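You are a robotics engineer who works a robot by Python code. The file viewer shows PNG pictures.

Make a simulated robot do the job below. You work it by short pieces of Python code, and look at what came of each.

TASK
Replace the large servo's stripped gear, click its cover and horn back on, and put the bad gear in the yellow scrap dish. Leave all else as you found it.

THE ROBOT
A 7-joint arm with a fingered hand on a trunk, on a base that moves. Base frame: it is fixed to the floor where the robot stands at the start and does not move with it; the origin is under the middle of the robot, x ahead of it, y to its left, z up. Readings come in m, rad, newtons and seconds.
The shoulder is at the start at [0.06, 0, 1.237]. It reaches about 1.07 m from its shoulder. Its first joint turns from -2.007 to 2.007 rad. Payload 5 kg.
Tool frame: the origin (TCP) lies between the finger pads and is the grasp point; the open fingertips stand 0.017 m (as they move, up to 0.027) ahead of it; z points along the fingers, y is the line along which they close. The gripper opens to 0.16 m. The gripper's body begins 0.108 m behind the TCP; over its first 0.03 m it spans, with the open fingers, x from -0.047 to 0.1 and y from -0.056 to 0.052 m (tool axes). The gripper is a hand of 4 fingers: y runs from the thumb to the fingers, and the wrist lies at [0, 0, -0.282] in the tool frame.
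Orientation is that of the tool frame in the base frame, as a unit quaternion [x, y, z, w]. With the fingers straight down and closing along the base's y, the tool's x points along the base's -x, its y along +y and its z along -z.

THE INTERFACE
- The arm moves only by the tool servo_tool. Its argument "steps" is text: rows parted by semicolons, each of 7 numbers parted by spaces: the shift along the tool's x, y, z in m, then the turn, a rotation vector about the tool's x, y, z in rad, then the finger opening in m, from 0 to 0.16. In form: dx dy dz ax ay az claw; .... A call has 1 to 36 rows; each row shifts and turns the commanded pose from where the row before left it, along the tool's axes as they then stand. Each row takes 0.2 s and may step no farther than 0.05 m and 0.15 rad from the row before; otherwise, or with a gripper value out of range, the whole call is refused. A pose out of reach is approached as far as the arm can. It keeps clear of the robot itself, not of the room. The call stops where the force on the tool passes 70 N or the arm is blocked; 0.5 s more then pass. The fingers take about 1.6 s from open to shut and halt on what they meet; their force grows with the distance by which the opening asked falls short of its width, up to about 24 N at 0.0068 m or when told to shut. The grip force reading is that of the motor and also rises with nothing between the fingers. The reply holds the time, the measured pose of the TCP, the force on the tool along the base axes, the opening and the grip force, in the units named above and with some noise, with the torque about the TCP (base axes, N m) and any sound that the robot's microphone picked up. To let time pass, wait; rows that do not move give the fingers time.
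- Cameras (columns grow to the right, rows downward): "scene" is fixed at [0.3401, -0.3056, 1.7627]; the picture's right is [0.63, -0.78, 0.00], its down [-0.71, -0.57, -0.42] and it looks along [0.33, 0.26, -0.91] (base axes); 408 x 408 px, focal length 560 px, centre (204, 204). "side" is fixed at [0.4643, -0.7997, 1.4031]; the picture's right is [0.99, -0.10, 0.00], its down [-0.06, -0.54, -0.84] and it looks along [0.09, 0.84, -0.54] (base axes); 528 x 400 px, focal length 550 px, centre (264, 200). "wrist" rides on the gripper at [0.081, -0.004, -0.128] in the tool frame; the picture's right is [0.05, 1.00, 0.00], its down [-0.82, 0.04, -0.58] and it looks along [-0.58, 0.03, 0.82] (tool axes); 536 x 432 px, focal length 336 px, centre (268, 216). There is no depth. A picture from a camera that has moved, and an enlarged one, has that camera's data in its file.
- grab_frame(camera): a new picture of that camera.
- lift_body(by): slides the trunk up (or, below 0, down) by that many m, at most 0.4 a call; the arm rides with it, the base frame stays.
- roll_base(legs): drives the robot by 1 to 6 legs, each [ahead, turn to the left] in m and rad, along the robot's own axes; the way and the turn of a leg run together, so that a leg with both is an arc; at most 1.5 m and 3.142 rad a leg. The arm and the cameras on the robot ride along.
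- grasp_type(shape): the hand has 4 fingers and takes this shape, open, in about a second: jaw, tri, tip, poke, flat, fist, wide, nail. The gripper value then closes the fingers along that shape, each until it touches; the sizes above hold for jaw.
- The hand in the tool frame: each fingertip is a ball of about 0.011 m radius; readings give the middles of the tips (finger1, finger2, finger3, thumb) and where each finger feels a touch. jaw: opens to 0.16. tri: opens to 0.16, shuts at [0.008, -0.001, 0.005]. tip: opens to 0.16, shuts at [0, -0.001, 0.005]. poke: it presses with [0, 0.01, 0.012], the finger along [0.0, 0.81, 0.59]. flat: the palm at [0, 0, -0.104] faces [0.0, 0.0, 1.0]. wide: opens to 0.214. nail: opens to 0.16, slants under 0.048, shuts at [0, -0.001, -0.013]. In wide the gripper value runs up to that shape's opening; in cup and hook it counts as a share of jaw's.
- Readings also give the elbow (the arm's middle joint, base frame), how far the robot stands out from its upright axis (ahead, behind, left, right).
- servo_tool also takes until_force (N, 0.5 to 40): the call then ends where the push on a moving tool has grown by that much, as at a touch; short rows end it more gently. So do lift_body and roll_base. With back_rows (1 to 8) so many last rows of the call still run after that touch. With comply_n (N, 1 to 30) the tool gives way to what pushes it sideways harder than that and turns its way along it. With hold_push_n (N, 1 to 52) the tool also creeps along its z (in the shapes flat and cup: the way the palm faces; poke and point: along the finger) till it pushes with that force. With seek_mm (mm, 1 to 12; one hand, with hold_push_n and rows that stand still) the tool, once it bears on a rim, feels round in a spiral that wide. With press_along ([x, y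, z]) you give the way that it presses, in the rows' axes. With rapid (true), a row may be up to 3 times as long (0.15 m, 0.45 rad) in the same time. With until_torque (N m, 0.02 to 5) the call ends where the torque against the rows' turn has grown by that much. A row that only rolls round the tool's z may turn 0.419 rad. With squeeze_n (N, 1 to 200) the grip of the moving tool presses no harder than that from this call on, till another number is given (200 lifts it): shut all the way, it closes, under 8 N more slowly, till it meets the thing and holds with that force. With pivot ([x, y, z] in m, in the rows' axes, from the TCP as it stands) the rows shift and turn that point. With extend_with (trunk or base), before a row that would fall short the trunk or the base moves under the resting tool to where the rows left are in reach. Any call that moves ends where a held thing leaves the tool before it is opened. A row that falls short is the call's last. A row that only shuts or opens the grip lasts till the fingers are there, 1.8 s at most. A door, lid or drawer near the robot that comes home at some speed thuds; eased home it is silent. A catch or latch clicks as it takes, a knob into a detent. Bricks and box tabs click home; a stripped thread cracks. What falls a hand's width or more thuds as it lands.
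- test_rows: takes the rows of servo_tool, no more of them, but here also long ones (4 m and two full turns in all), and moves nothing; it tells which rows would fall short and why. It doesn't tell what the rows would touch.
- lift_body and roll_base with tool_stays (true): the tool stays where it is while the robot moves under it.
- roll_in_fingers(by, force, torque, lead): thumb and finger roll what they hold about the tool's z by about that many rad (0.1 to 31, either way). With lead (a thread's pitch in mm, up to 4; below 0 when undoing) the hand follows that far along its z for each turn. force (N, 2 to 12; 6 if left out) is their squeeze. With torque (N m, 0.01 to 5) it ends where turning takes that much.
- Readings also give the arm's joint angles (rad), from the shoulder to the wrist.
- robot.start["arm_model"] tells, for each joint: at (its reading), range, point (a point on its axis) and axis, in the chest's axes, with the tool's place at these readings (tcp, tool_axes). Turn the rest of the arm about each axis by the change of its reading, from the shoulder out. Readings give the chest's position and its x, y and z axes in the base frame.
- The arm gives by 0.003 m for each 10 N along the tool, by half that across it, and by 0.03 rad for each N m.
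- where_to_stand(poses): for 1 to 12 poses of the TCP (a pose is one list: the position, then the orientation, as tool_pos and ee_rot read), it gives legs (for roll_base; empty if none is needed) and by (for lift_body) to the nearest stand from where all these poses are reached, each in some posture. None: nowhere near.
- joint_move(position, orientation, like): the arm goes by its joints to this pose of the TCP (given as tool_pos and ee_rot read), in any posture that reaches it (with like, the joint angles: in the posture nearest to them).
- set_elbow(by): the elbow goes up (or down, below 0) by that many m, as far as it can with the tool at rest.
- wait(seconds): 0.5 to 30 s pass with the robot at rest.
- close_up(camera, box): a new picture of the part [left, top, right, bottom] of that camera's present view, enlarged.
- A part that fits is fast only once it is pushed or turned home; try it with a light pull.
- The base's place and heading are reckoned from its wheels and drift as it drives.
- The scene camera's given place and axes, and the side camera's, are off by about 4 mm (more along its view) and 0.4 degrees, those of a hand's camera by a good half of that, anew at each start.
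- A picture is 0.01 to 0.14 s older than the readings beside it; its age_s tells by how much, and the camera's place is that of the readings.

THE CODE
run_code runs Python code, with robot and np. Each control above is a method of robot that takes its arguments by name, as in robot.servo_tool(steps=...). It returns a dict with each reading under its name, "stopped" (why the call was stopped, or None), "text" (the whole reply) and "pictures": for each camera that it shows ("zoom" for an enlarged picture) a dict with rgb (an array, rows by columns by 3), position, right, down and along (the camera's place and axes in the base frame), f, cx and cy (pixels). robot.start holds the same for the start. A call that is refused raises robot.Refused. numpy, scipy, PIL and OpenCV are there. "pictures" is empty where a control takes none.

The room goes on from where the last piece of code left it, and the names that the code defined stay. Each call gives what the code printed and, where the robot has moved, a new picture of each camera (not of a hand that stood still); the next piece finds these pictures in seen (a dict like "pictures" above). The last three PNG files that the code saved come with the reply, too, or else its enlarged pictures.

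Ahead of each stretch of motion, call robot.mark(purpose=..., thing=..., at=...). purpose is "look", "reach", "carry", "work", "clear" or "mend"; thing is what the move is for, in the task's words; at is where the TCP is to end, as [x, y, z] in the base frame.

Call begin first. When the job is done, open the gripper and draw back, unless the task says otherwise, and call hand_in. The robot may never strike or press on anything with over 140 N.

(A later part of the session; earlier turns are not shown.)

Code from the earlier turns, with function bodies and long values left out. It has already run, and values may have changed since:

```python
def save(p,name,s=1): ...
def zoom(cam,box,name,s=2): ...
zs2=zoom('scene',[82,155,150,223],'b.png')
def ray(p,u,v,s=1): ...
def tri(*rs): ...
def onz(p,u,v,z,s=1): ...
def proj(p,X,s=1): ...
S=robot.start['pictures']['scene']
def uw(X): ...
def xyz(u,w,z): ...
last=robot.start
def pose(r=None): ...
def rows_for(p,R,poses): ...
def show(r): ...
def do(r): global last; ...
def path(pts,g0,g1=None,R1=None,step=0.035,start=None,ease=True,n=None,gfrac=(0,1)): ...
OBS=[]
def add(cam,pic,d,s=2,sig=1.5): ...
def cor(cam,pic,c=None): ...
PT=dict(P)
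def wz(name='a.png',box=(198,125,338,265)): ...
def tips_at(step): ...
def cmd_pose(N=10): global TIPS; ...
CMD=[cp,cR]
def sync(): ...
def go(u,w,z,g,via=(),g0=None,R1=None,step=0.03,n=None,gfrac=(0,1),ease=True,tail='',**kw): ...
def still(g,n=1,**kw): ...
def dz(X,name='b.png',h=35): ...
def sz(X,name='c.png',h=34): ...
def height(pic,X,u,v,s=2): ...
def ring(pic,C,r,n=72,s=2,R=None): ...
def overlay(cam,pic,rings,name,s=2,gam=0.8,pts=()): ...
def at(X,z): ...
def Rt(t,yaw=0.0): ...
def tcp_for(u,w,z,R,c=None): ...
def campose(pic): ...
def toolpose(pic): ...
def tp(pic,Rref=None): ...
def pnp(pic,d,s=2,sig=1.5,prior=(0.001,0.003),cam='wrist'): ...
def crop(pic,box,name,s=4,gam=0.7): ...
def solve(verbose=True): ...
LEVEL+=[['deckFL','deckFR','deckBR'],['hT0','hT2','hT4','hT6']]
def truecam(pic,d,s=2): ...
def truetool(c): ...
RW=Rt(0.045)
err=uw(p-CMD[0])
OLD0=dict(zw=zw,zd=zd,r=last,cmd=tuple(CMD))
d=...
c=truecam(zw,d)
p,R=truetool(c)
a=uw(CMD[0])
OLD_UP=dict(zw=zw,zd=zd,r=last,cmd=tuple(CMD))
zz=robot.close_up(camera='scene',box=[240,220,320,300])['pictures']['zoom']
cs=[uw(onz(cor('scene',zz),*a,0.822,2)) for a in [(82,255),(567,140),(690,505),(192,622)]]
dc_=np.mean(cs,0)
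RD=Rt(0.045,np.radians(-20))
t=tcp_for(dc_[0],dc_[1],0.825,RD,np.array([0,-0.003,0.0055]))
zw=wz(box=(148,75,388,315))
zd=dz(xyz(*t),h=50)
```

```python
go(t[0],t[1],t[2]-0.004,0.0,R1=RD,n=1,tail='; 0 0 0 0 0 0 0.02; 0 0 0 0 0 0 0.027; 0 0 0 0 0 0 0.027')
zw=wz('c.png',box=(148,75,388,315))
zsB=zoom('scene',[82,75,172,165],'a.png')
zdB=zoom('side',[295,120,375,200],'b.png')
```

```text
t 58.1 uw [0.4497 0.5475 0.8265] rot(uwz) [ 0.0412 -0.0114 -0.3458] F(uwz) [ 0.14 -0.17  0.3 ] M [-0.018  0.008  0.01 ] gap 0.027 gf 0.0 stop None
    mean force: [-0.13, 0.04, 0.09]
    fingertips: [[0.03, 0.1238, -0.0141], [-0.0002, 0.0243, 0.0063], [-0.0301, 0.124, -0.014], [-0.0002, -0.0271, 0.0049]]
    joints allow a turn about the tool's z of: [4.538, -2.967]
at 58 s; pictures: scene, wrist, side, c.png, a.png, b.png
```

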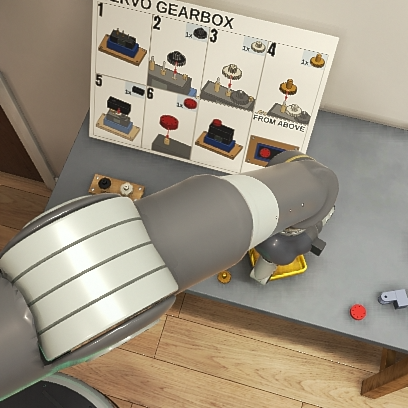

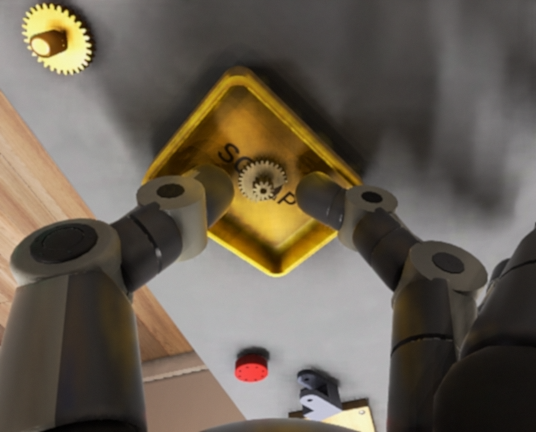

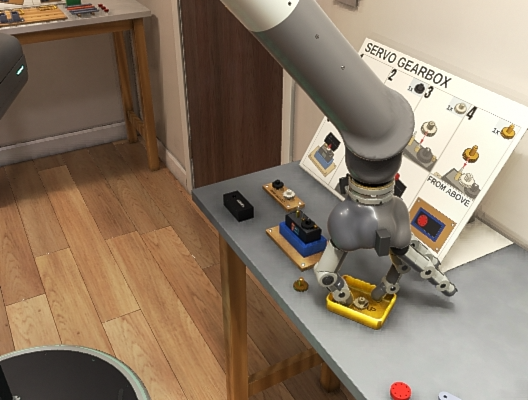

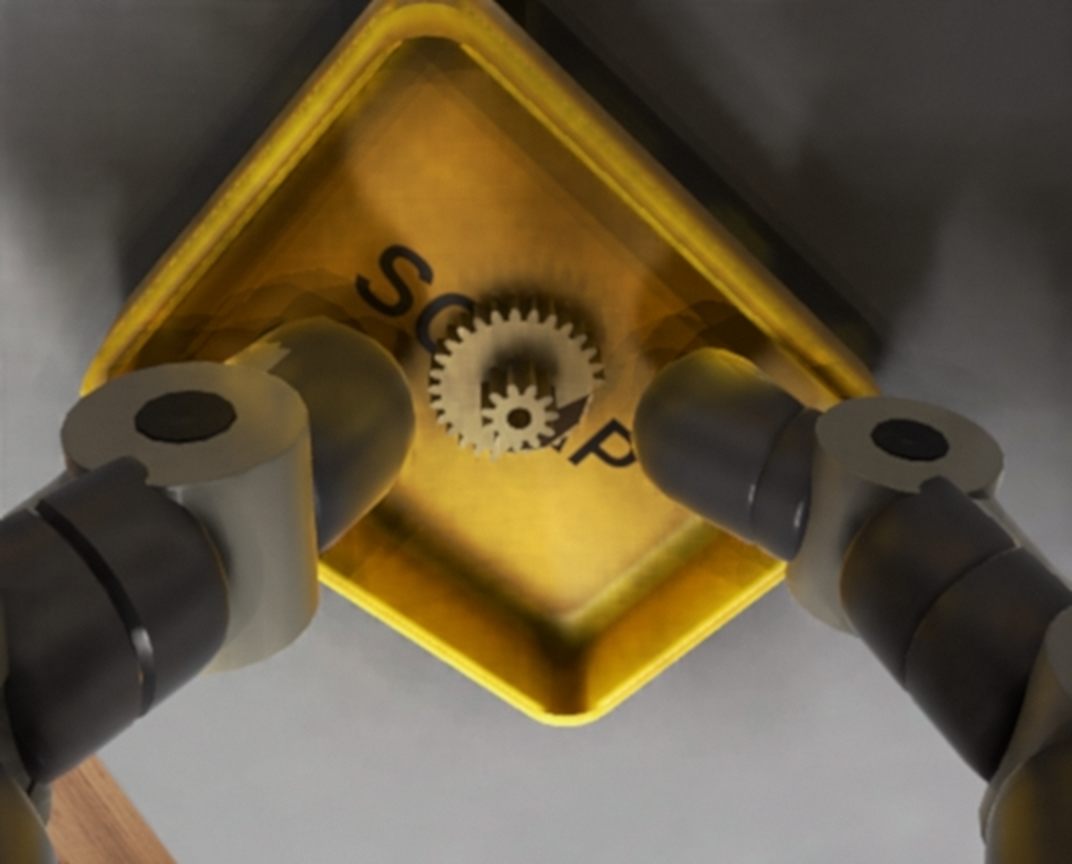

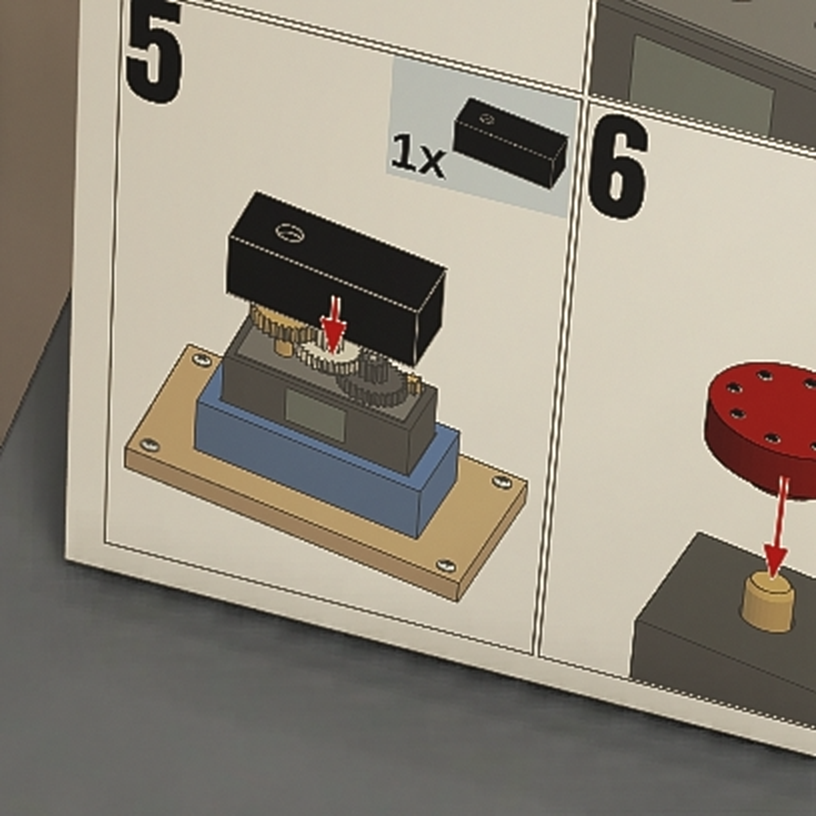

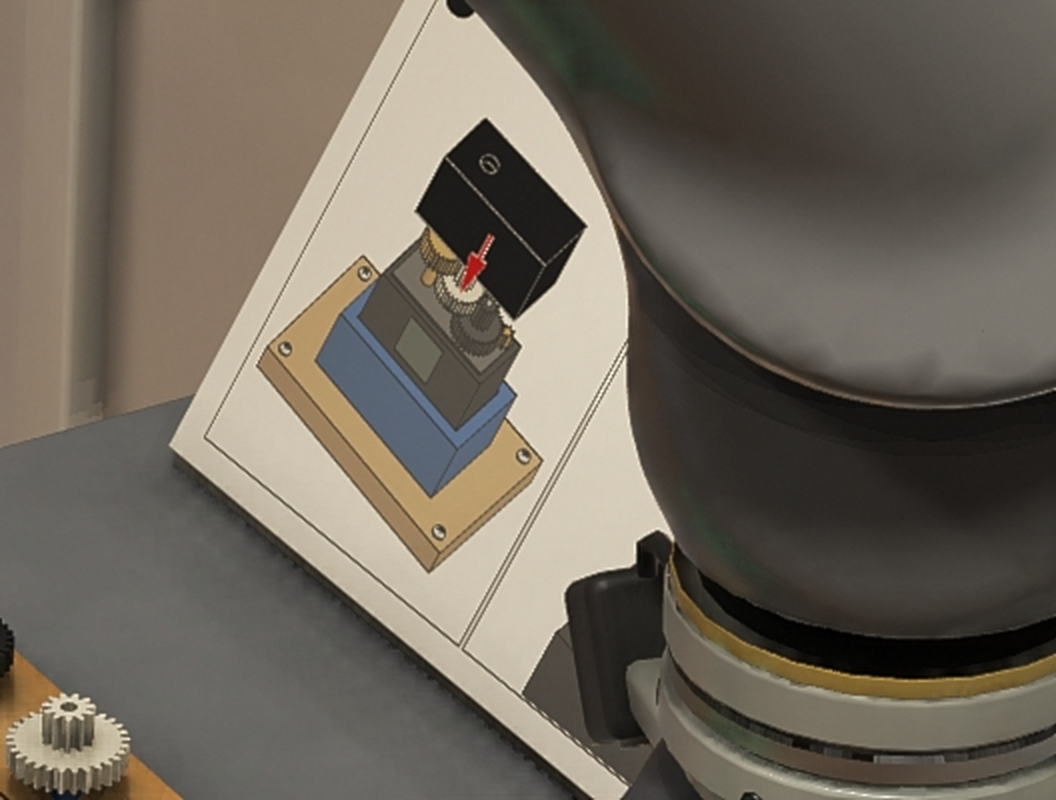

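```python
B=[]
for a,b in [((105,542),(205,437)),((533,655),(460,645)),((150,444),(286,348)),((446,565),(439,531)),((502,482),(523,455)),((201,359),(364,273)),((290,232),(489,164)),((66,557),(169,445)),((445,268),(586,227))]:
    x,e=tri(ray(cor('scene',zsB),*a,2),ray(cor('side',zdB),*b,2));B.append(uw(x));print(uw(x),np.round(e,4))
B=np.array(B);cB=B.mean(0);nB=np.linalg.svd(B-cB)[2][2];nB*=-np.sign(nB[1]);print(nB,(B-cB)@nB)
sp=uw(PT['wht']);bk=uw(PT['blk'])
for yaw in (45,50,55,60,65):
    R=Rt(0.05,np.radians(yaw));t=tcp_for(sp[0],sp[1],sp[2]-0.009,R,np.array([0,-0.0014,0.0055]))
    cl=[(uw(xyz(*t)+R.apply(q))-cB)@nB-0.011 for q in ([-0.03,0.125,-0.0145],[-0.03,0.111,-0.004],[-0.03,0.095,0.005])]
    f=uw(xyz(*t)+R.apply([0,0.0255,0.0065]))
    print(yaw,np.round(cl,4),'black gap',np.linalg.norm((f-bk)[:2])-0.0121-0.011)
```

```text
[0.0443 0.7016 0.8124] [0.0001 0.0001]
[0.1433 0.6999 0.8125] [0.0003 0.0003]
[0.054  0.715  0.8355] [0.0001 0.0001]
[0.1222 0.7084 0.8265] [0.0001 0.0001]
[0.1334 0.7198 0.8469] [0.0002 0.0002]
[0.065  0.7264 0.8558] [0.0001 0.0001]
[0.0835 0.7433 0.8855] [0.0001 0.0001]
[0.0353 0.6985 0.8069] [0. 0.]
[0.1175 0.7433 0.886 ] [0.0002 0.0002]
[-0.0162 -0.864   0.5032] [ 0.     -0.0001 -0.0001 -0.      0.0002  0.      0.0001  0.     -0.0002]
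45 [-0.0032 -0.0007  0.0037] black gap 0.007945787484530998
50 [0.0024 0.0041 0.0076] black gap 0.005629295775108945
55 [0.0087 0.0095 0.0121] black gap 0.003365789113377572
60 [0.0156 0.0156 0.0171] black gap 0.001189677232490579
65 [0.023  0.0221 0.0226] black gap -0.0008544542959167192
at 58 s; pictures: none, as the robot has not moved
```

```python
robot.mark(purpose='reach',thing='new white gear',at=list(xyz(sp[0],sp[1],0.827)))
RN=Rt(0.055,np.radians(55)); CW=np.array([0,-0.0014,0.0055])
t=tcp_for(sp[0],sp[1],sp[2]-0.009,RN,CW);print(t)
a=uw(CMD[0])
p0=(xyz(a[0],a[1],0.85),RD)
s1=path([p0[0]],0.027,R1=RD,n=2,start=tuple(CMD),ease=False)
s2=path([xyz(a[0],a[1],0.915),xyz(0.27,0.565,0.92),xyz(t[0],t[1],0.905),xyz(t[0],t[1],0.868)],0.027,0.031,R1=RN,start=p0,step=0.032,gfrac=(0,0.15))
s3=path([xyz(t[0],t[1],t[2]+0.018)],0.031,R1=RN,n=2,start=(xyz(t[0],t[1],0.868),RN),ease=False)
print(robot.test_rows(steps=s1+'; '+s2+'; '+s3)['text'])
do(robot.servo_tool(steps=s1+'; '+s2+'; '+s3)); CMD[:]=[xyz(t[0],t[1],t[2]+0.018),RN]
zw=wz(box=(178,85,378,265));zd=dz(PT['wht'],h=45)
```

```text
[0.1476 0.6031 0.8267]
every row is in reach
fingertips at the last pose, as now bent (base frame): [[0.608, 0.23, 0.866], [0.617, 0.127, 0.84], [0.666, 0.218, 0.866], [0.607, 0.077, 0.838]]
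t 62.1 uw [0.1471 0.6038 0.8446] rot(uwz) [0.048  0.0291 0.9554] F(uwz) [ 1.18 -0.29 -0.2 ] M [ 0.013  0.005 -0.03 ] gap 0.0312 gf 0.1 stop None
    fingertips: [[0.0302, 0.124, -0.0151], [-0.0001, 0.0265, 0.006], [-0.0296, 0.1248, -0.0151], [-0.0001, -0.0282, 0.0035]]
    joints allow a turn about the tool's z of: [5.411, -2.269]
at 62 s; pictures: scene, wrist, side, a.png, b.png
```

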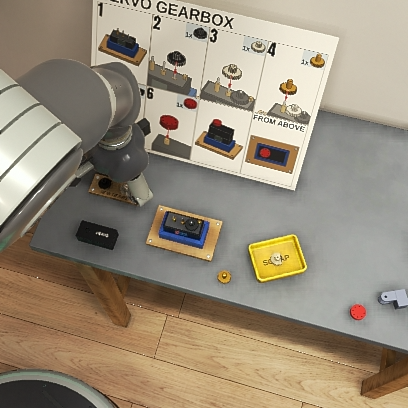

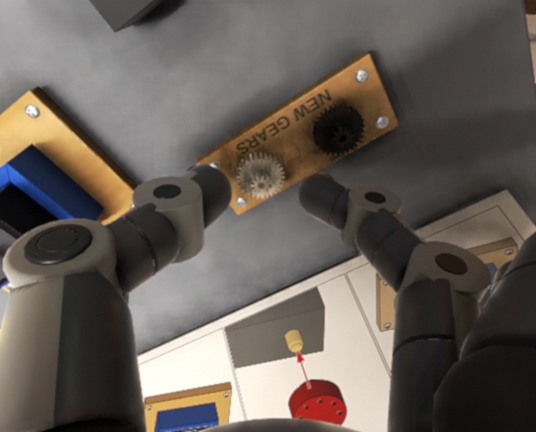

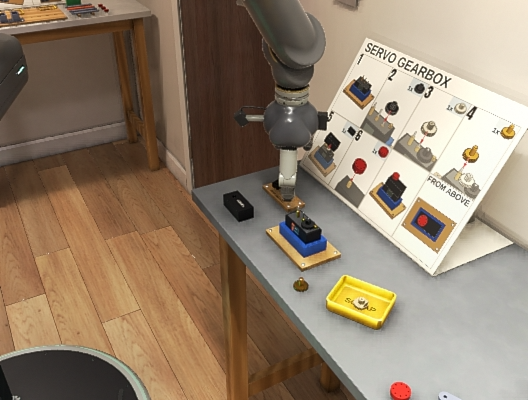

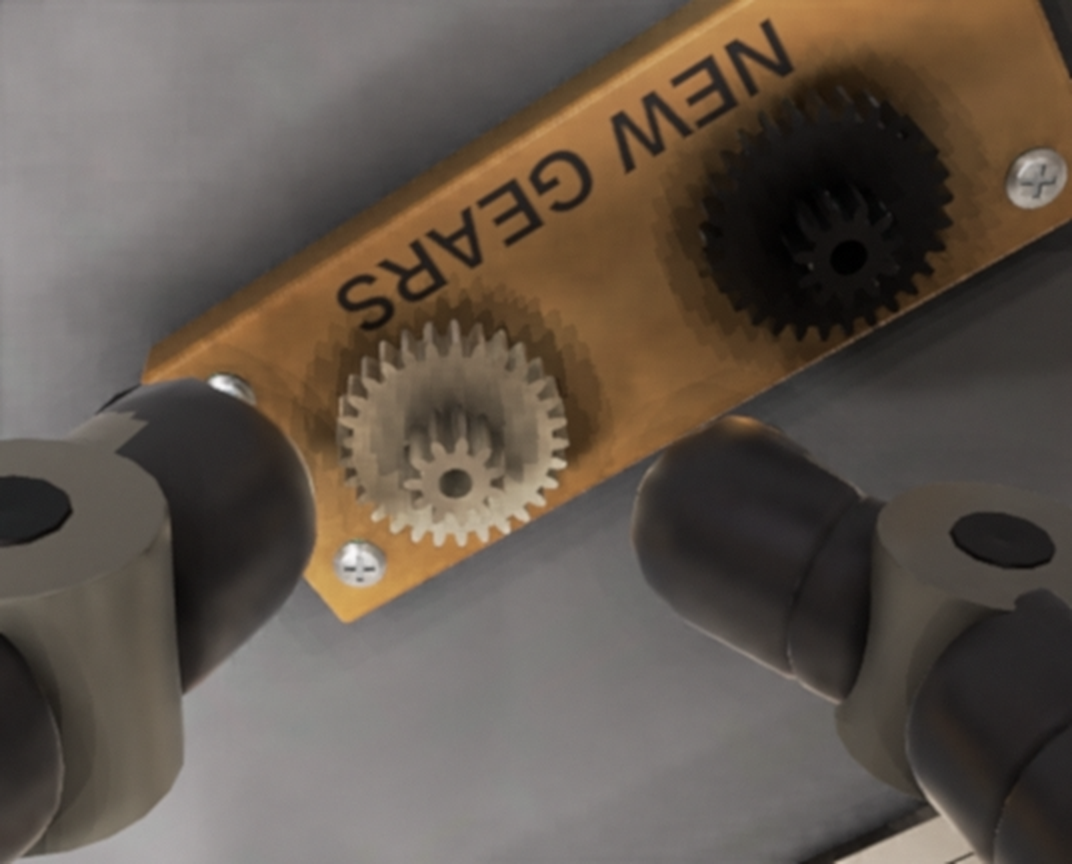

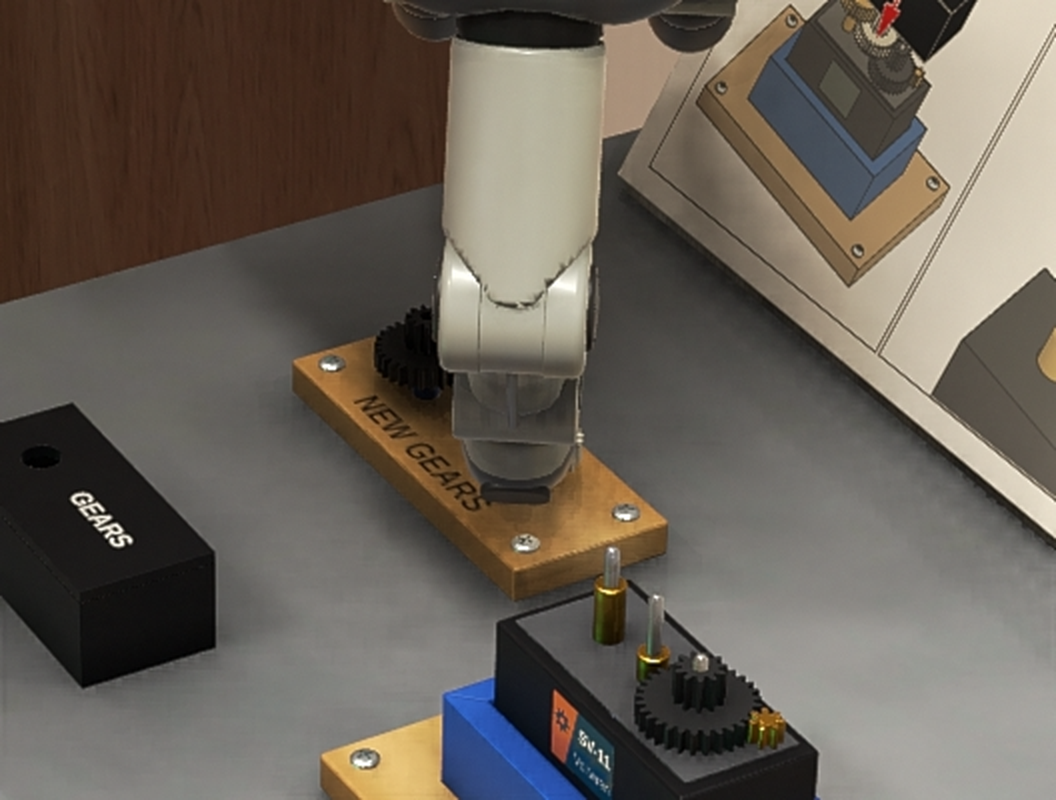

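```python
add('scene',zs2,{'nBL':(186,268),'nBR':(697,398),'nFR':(643,542)},sig=1.5)
add('side',zd,{'nscrew':(331,363),'nFR':(526,543),'nBR':(625,512),'opin':(612,549),'bpin':(701,657)},sig=1.5)
d={'nBR':(359,563),'nBL':(1037,179),'wht':(456,483),'blk':(848,257)}
add('wrist',zw,d,sig=2)
LEVEL+=[['nscrew','nFR','nBR','nBL','screwFL'],['wht','blk']]
solve(False)
for k in ['wht','blk','nFR','nBR','nBL','wpin','opin']: print(k,uw(PT[k]))
c=truecam(zw,d);p,R=truetool(c)
print('gear top in tool',R.inv().apply(PT['wht']-p))
# thumbnail tip from the earlier side view
po,Ro=OLD0['true'];po=po+[0,0,0.0235]
o,dd=ray(cor('side',OLD_UP['zd']),415,473,2);o=Ro.inv().apply(o-po);dd=Ro.inv().apply(dd);print('thumbnail',o+dd*(-0.0055-o[0])/dd[0])
o,dd=ray(cor('side',OLD_UP['zd']),672,372,2);o=Ro.inv().apply(o-po);dd=Ro.inv().apply(dd);print('fingernail',o+dd*(-0.004-o[0])/dd[0])
o,dd=ray(cor('side',zd),516,502,2);o=R.inv().apply(o-p);dd=R.inv().apply(dd);print([o+dd*(y-o[1])/dd[1] for y in (-0.030,-0.034)])
```

```text
res side boardBR [ 1.2761 -5.2489]
{'scene': array([-0.001 ,  0.0001,  0.0011,  0.0024, -0.0006, -0.0011]), 'side': array([ 0.0006,  0.0015,  0.0029, -0.0031,  0.0024, -0.0028]), 'wrist': array([ 0.0009, -0.0005, -0.0005,  0.0015,  0.001 , -0.0016])} cost 29.618833705853685 232
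wht [0.1481 0.6023 0.8298]
blk [0.1044 0.6023 0.8298]
nFR [0.1691 0.5891 0.81  ]
nBR [0.1692 0.6151 0.81  ]
nBL [0.0835 0.6153 0.81  ]
wpin [0.2746 0.5521 0.8707]
opin [0.2585 0.5521 0.8727]
pnp [-0.0002  0.0005 -0.0003 -0.0003 -0.0004 -0.0006] 0.6
true tool [0.1469 0.6032 0.843 ] rot [0.0462 0.0274 0.9572] | cmd [0.1476 0.6031 0.8447] [0.0507 0.0264 0.9597]
gear top in tool [ 0.     -0.0021  0.0131]
thumbnail [-0.0055 -0.0252  0.0196]
fingernail [-0.004   0.0199  0.0198]
[array([ 0.0008, -0.03  ,  0.0191]), array([ 0.0006, -0.034 ,  0.0162])]
at 62 s; pictures: none, as the robot has not moved
```

```python
sp=uw(PT['wht'])
RN=Rt(0.03,np.radians(55))
t=tcp_for(sp[0],sp[1],0.8215,RN,CW);print(t)
err=uw(p-CMD[0]);print(err)
go(t[0]-0.5*err[0],t[1]-0.5*err[1],t[2]+0.0005,0.031,R1=RN,n=4,until_force=1.5)
zw=wz();zd=dz(PT['wht'],h=34)
```

```text
[0.1471 0.603  0.827 ]
[-0.0007  0.0001 -0.0017]
t 63.8 uw [0.1469 0.6022 0.8288] rot(uwz) [0.0248 0.0114 0.9558] F(uwz) [0.93 0.14 0.5 ] M [ 0.024 -0.021  0.   ] gap 0.0313 gf 0.0 stop stopped in row 4: the force on the tool changed by as much as was asked; the commanded pose now lies on the row's line, as far along as the tool got
    fingertips: [[0.0302, 0.124, -0.0151], [-0.0001, 0.0265, 0.006], [-0.0296, 0.1248, -0.0151], [-0.0001, -0.0282, 0.0035]]
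    touch: [-, -, -, [-0.0016, -0.0308, 0.0193]]
    joints allow a turn about the tool's z of: [5.411, -2.269]
    stopped in row 4: the force on the tool changed by as much as was asked; the commanded pose now lies on the row's line, as far along as the tool got
cmd [0.1471 0.6029 0.8286] [0.0287 0.0154 0.9599] 0.29
at 64 s; pictures: scene, wrist, side, a.png, b.png
```

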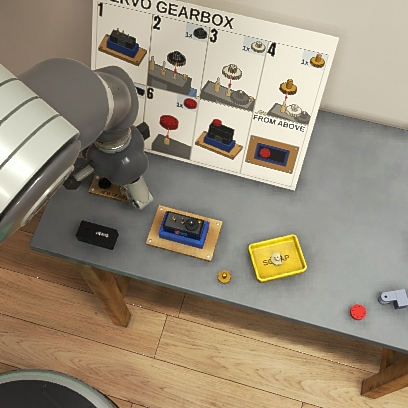

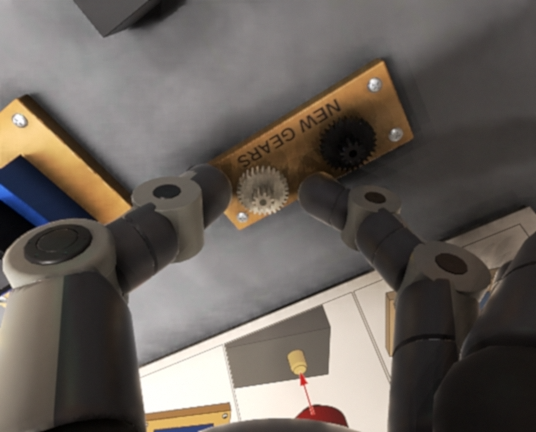

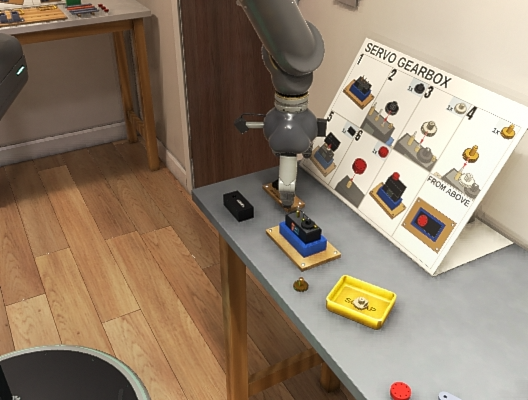

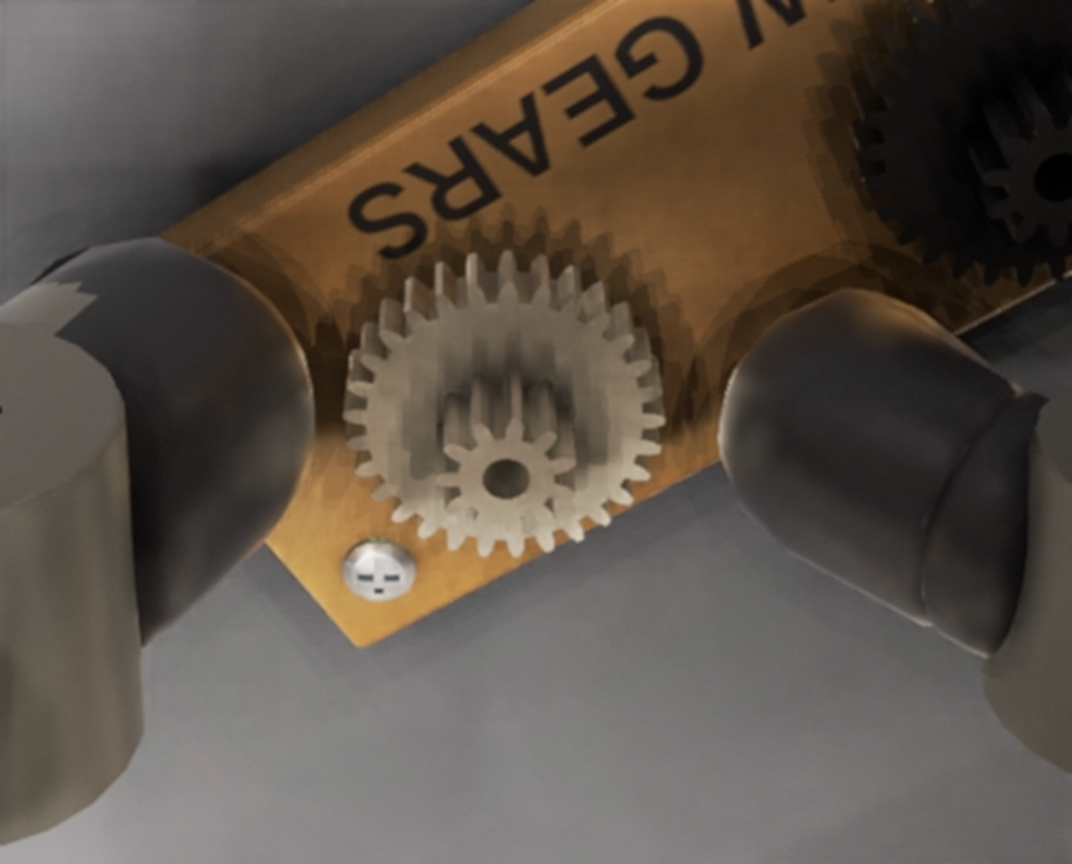

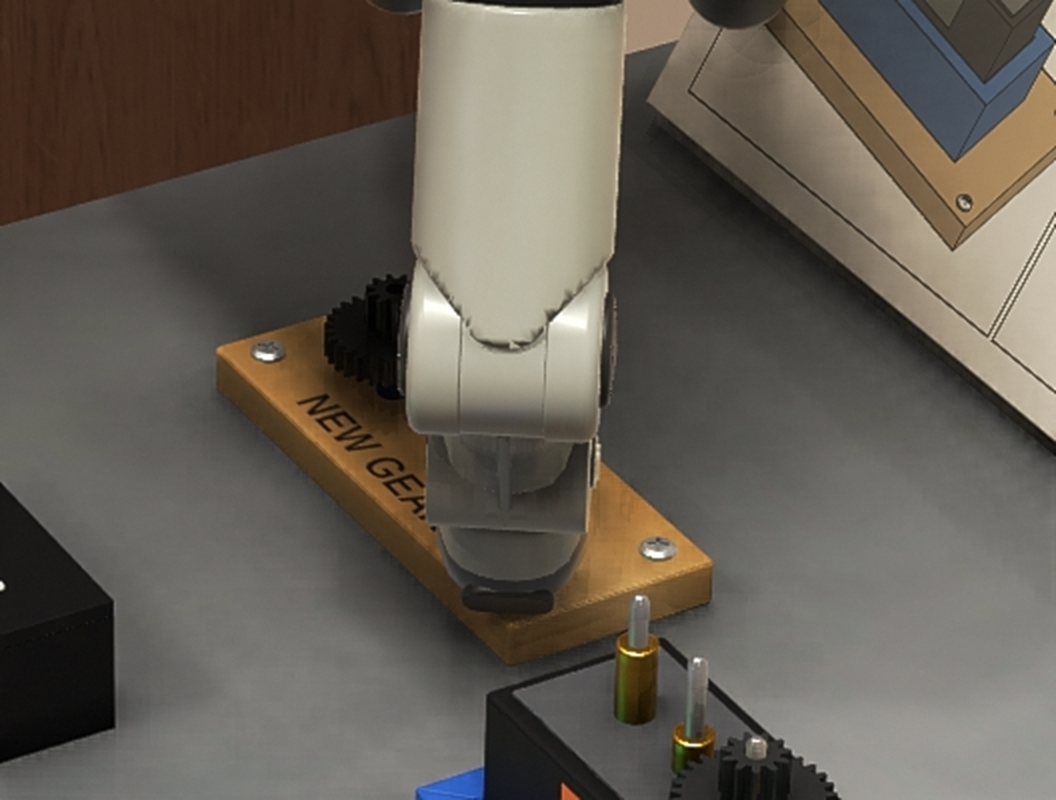

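```python
do(robot.servo_tool(steps='0 0 0 0 0 0 0; 0 0 0 0 0 0 0; 0 0 0 0 0 0 0',squeeze_n=6))
zw=wz();
```

```text
t 65.3 uw [0.1466 0.6021 0.8287] rot(uwz) [0.0255 0.0143 0.9556] F(uwz) [0.12 0.28 1.7 ] M [-0.043 -0.025  0.03 ] gap 0.0201 gf 5.8 stop None
    mean force: [0.08, -0.15, 0.73]
    fingertips: [[0.0305, 0.1094, -0.0035], [-0.0011, 0.0185, 0.0053], [-0.0298, 0.1097, -0.0043], [0.0002, -0.0234, 0.0036]]
    touch: [-, [0.0017, 0.0108, 0.0058], -, [-0.0018, -0.0123, 0.0066]]
    joints allow a turn about the tool's z of: [5.411, -2.269]
at 65 s; pictures: scene, wrist, side, a.png
```

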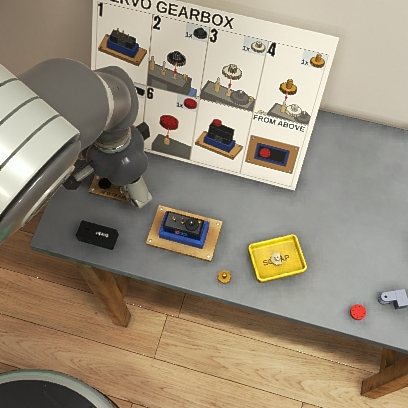

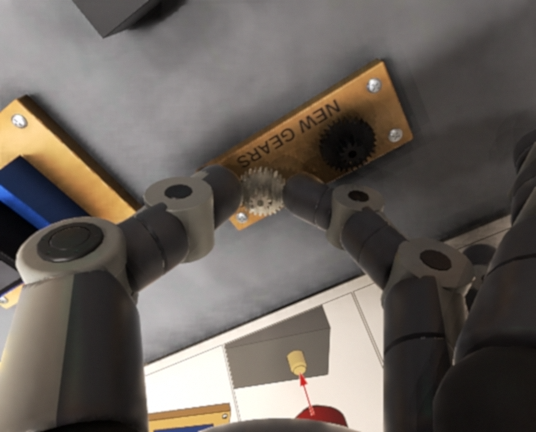

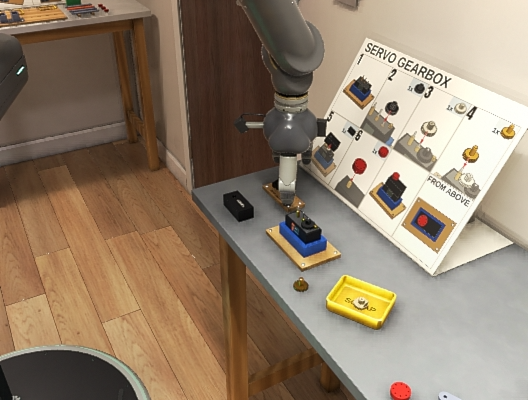

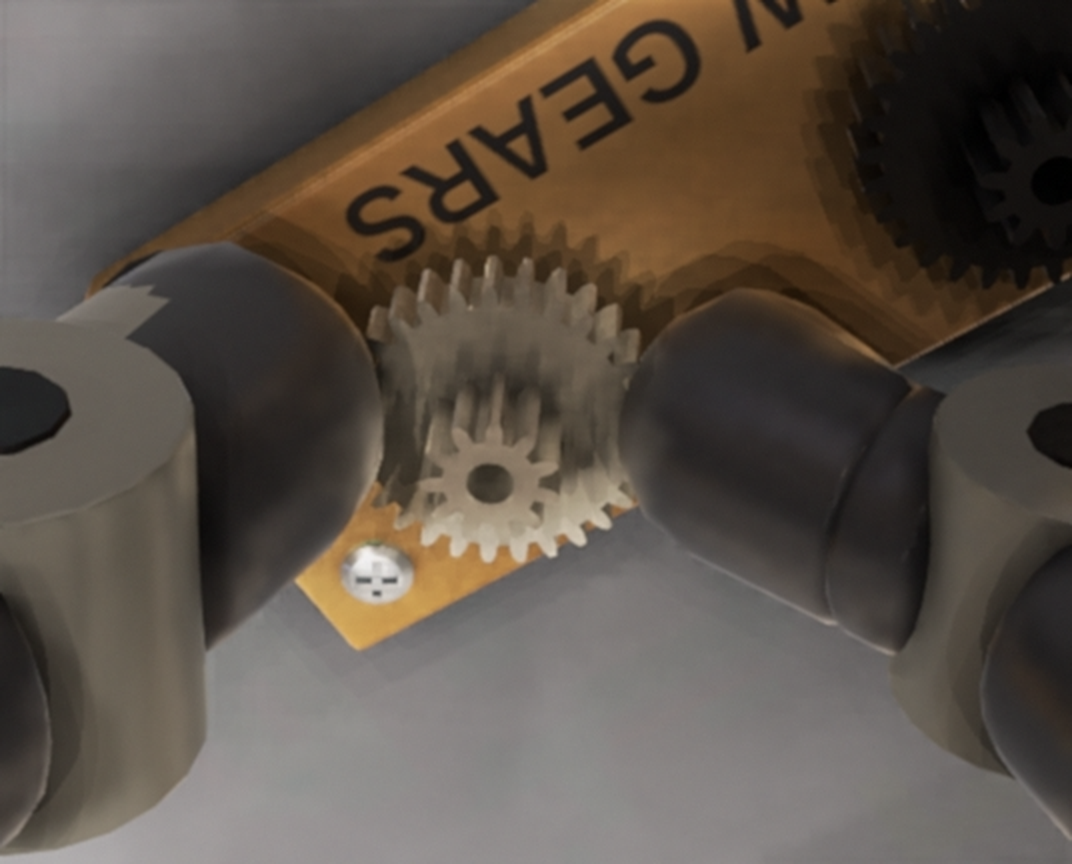

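```python
NEW0=dict(zw=zw,r=last,cmd=tuple(CMD))
a=uw(CMD[0])
robot.mark(purpose='carry',thing='new white gear',at=list(xyz(0.2746,0.553,0.868)))
go(a[0],a[1],a[2]+0.007,0.0,R1=RN,n=4,ease=False)
zw=wz();
```

```text
t 66.6 uw [0.1457 0.6032 0.835 ] rot(uwz) [0.0255 0.0143 0.9556] F(uwz) [-0.63  0.05  1.2 ] M [-0.004 -0.009  0.   ] gap 0.0139 gf 6.1 stop None
    fingertips: [[0.0296, 0.1024, 0.0011], [0.0, 0.0119, 0.0038], [-0.0296, 0.1013, 0.0008], [0.0006, -0.0186, 0.0034]]
    touch: [-, [-0.0008, 0.0075, 0.0125], -, [-0.0003, -0.0104, 0.0104]]
    joints allow a turn about the tool's z of: [5.411, -2.269]
at 67 s; pictures: scene, wrist, side, a.png
```

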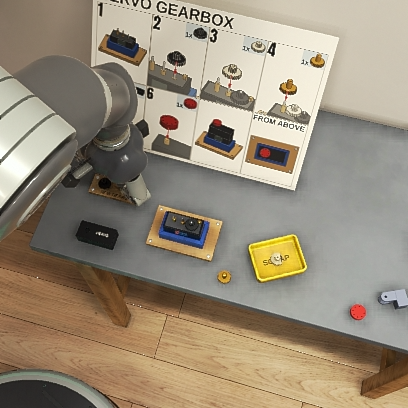

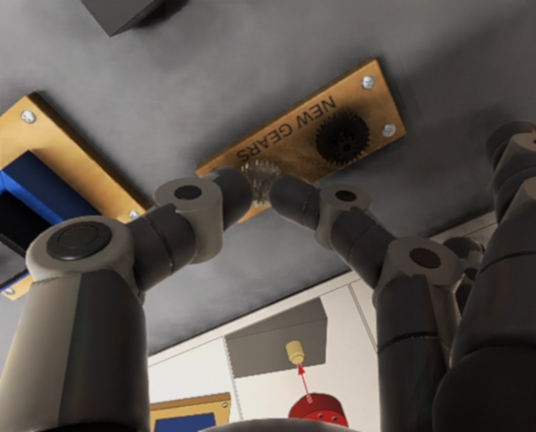

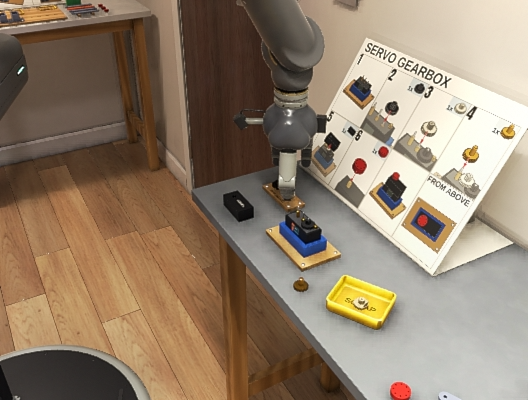

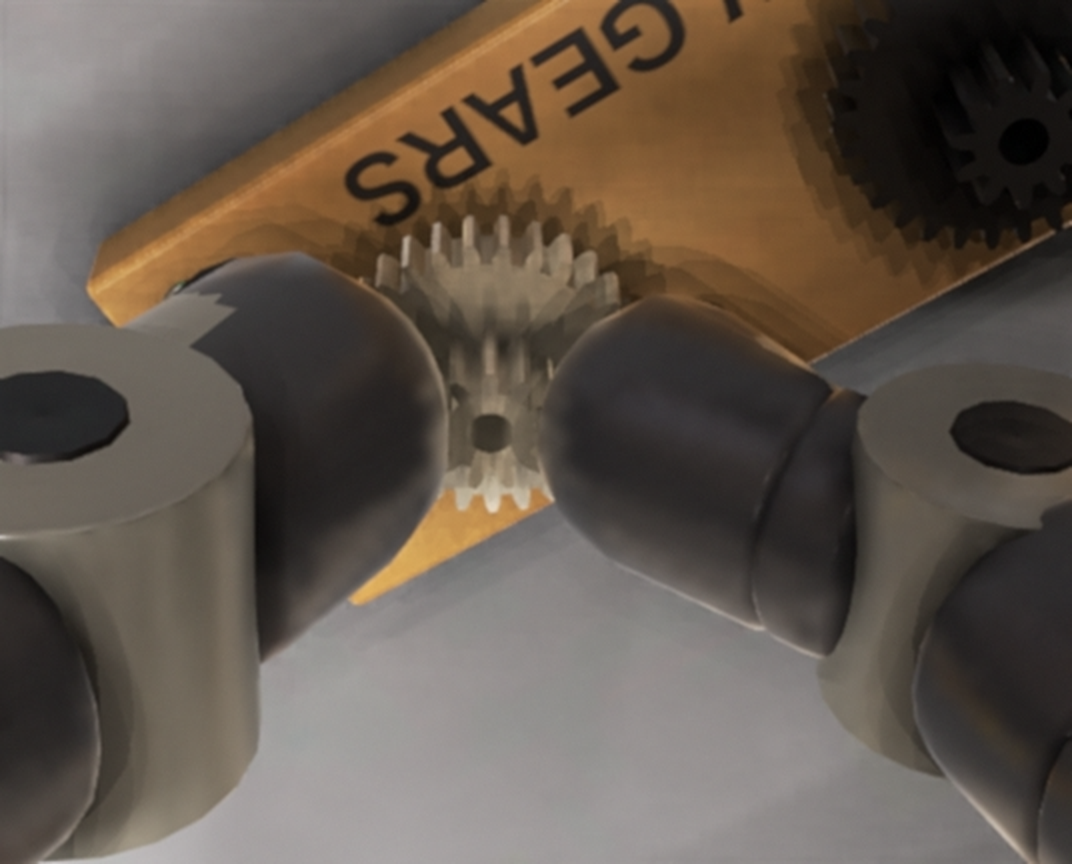

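```python
robot.mark(purpose='mend',thing='new white gear',at=list(xyz(a[0],a[1],0.885)))
do(robot.servo_tool(steps='0 0 0 0 0 0 0.02; 0 0 0 0 0 0 0.028'))
go(a[0],a[1],0.885,0.04,g0=0.028,R1=RN,n=3)
do(robot.grasp_type(shape='nail'))
RN=Rt(0.0,np.radians(56))
go(a[0],a[1],0.848,0.022,g0=0.16,R1=RN,via=[(a[0],a[1],0.880)],n=10,gfrac=(0,0.35),ease=False)
zw=wz(box=(168,95,368,275));zd=dz(PT['wht']+[0,0,0.01],h=40)
```

```text
t 68.2 uw [0.1456 0.6034 0.8348] rot(uwz) [0.0255 0.0143 0.9556] F(uwz) [ 0.32 -0.03  0.1 ] M [-0.033  0.025  0.   ] gap 0.0278 gf 0.1 stop None
    mean force: [-0.18, 0.05, 0.67]
    fingertips: [[0.0311, 0.1242, -0.0146], [-0.0002, 0.0241, 0.0057], [-0.0295, 0.1203, -0.0109], [-0.0004, -0.0257, 0.0044]]
    joints allow a turn about the tool's z of: [5.411, -2.269]
t 69.3 uw [0.1474 0.6035 0.8856] rot(uwz) [0.0255 0.0143 0.9556] F(uwz) [-0.09  0.04  0.4 ] M [-0.016  0.039  0.01 ] gap 0.0398 gf 0.1 stop None
    fingertips: [[0.0298, 0.1237, -0.014], [-0.0004, 0.0311, 0.0062], [-0.0296, 0.1255, -0.0147], [0.0007, -0.0314, 0.0043]]
    joints allow a turn about the tool's z of: [5.585, -2.269]
t 70.2 uw [0.1472 0.6036 0.8855] rot(uwz) [0.0255 0.0143 0.9556] F(uwz) [-0.09  0.8  -0.7 ] M [-0.03 -0.02  0.03] gap 0.1597 gf 0.1 stop None
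    fingertips: [[0.0298, 0.1237, -0.014], [0.0, 0.0885, 0.0071], [-0.0296, 0.1255, -0.0147], [-0.0012, -0.0873, 0.0053]]
t 72.7 uw [0.1475 0.6031 0.8488] rot(uwz) [ 0.0011 -0.0017  0.9759] F(uwz) [-0.07  0.35 -0.1 ] M [-0.005  0.013 -0.03 ] gap 0.0276 gf 3.7 stop None
    fingertips: [[0.0298, 0.1237, -0.014], [0.0002, 0.0218, -0.0118], [-0.0296, 0.1255, -0.0147], [0.0007, -0.0294, -0.0146]]
    joints allow a turn about the tool's z of: [5.411, -2.269]
at 73 s; pictures: scene, wrist, side, a.png, b.png
```

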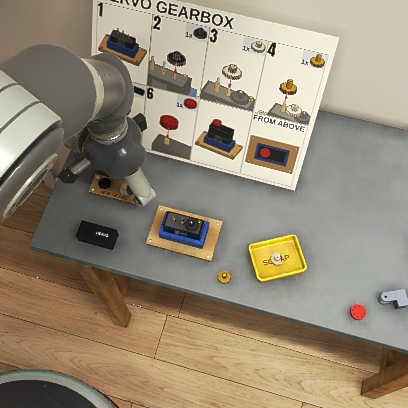

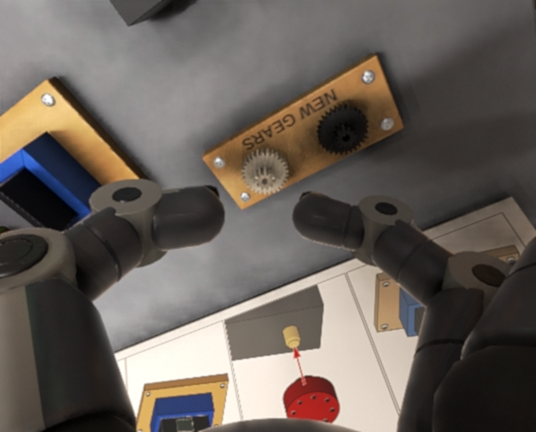

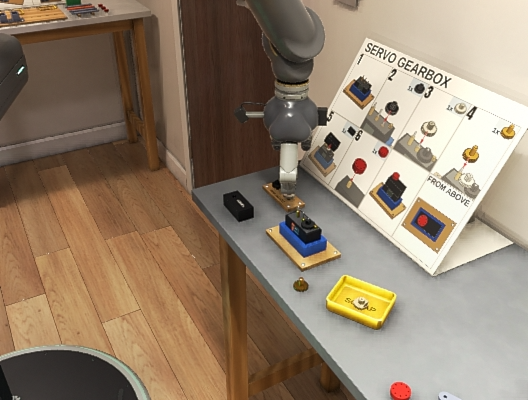

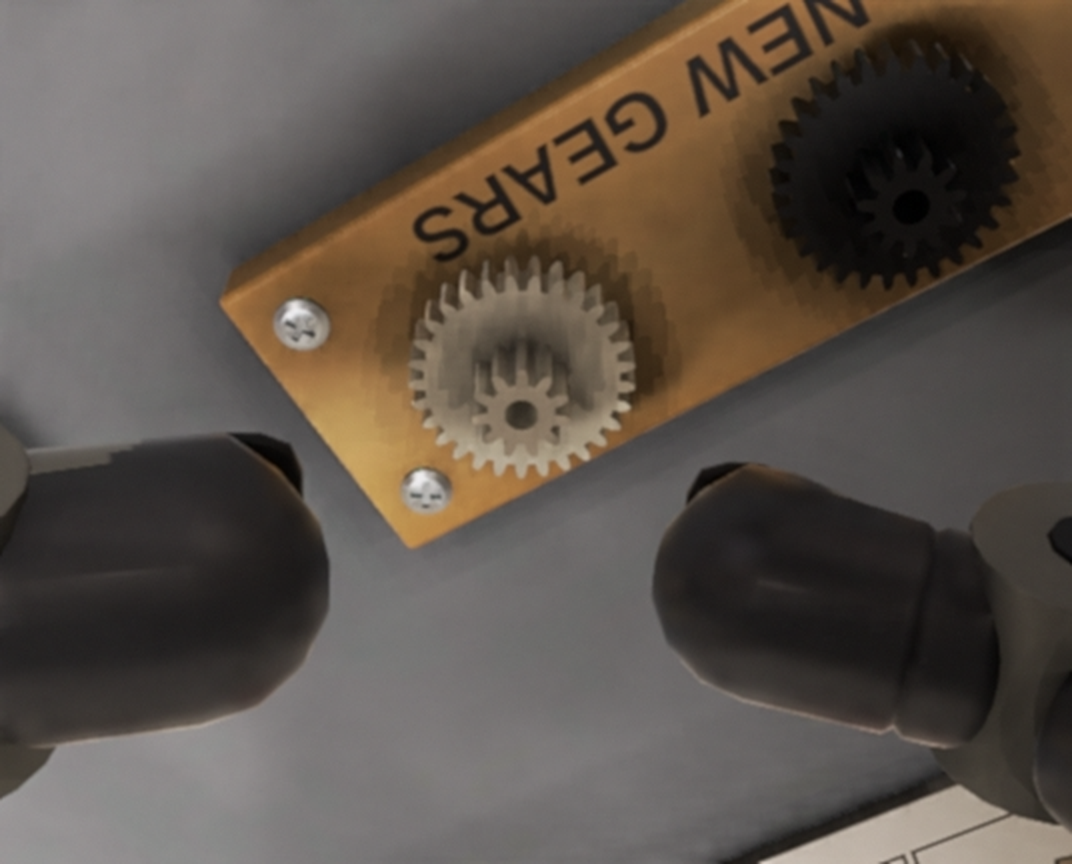

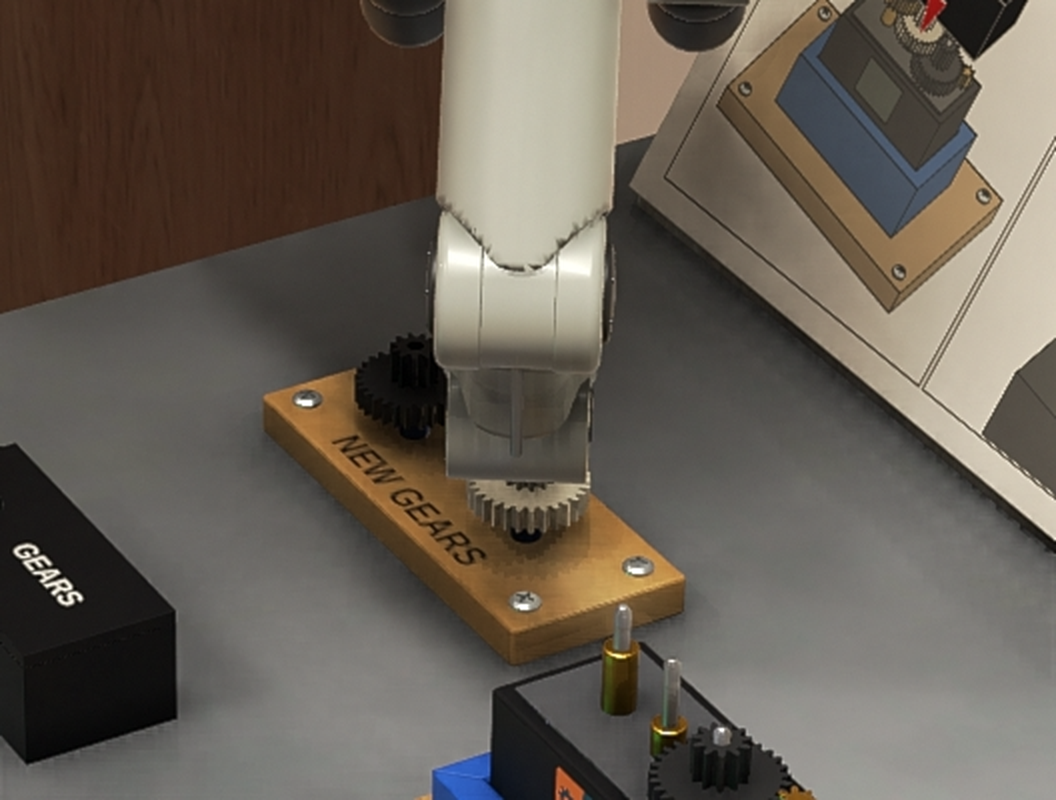

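```python
sync();print(TIPS)
d={'nBR':(426,490),'nFR':(301,324),'wht':(521,414),'blk':(910,206)}
c=truecam(zw,d);p,R=truetool(c)
print('gear top in tool',R.inv().apply(PT['wht']-p))
def toolray(c,p,R,u,v,s=2):
    o,dd=ray(c,u,v,s);return R.inv().apply(o-p),R.inv().apply(dd)
for nm,px,xs in [('thumb corner',(290,445),(0.005,0.006,0.007)),('thumb edge',(303,485),(0,0.002,0.003)),('finger corner',(700,472),(0.004,0.005,0.006)),('finger edge',(687,498),(0,0.002,0.003)),('thumb pad',(329,575),(0,)),('finger pad',(653,577),(0,))]:
    o,dd=toolray(c,p,R,*px);print(nm,[np.round(o+dd*(x-o[0])/dd[0],4) for x in xs])
zw2=wz('a.png',box=(218,165,308,245))
crop(zw2,(0,0,536,432),'a.png',s=2,gam=0.5)
zs=sz(PT['wht'],'c.png')
```

```text
cmd [0.1471 0.603  0.848 ] [ 0.0005 -0.0005  0.9775] 0.27
[[ 0.0297  0.1239 -0.0139]
 [ 0.0001  0.022  -0.0119]
 [-0.03    0.1248 -0.0151]
 [ 0.     -0.0289 -0.015 ]]
pnp [ 0.0005 -0.0003 -0.0002  0.0005  0.0015  0.0018] 1.8
true tool [0.1476 0.6027 0.8476] rot [0.0007 0.0005 0.9772] | cmd [0.1471 0.603  0.848 ] [ 0.0005 -0.0005  0.9775]
gear top in tool [-0.     -0.0006  0.0178]
thumb corner [array([ 0.005 , -0.022 ,  0.0008]), array([ 0.006 , -0.0217, -0.0009]), array([ 0.007 , -0.0215, -0.0026])]
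thumb edge [array([ 0.    , -0.021 ,  0.0019]), array([ 0.002 , -0.0206, -0.0013]), array([ 0.003 , -0.0204, -0.0029])]
finger corner [array([0.004 , 0.0163, 0.001 ]), array([ 0.005 ,  0.0161, -0.0006]), array([ 0.006 ,  0.0158, -0.0023])]
finger edge [array([0.    , 0.0157, 0.0027]), array([ 0.002 ,  0.0152, -0.0005]), array([ 0.003 ,  0.015 , -0.0021])]
thumb pad [array([ 0.    , -0.017 , -0.0127])]
finger pad [array([ 0.    ,  0.0116, -0.0108])]
at 73 s; pictures: scene, wrist, side, a.png, c.png
```

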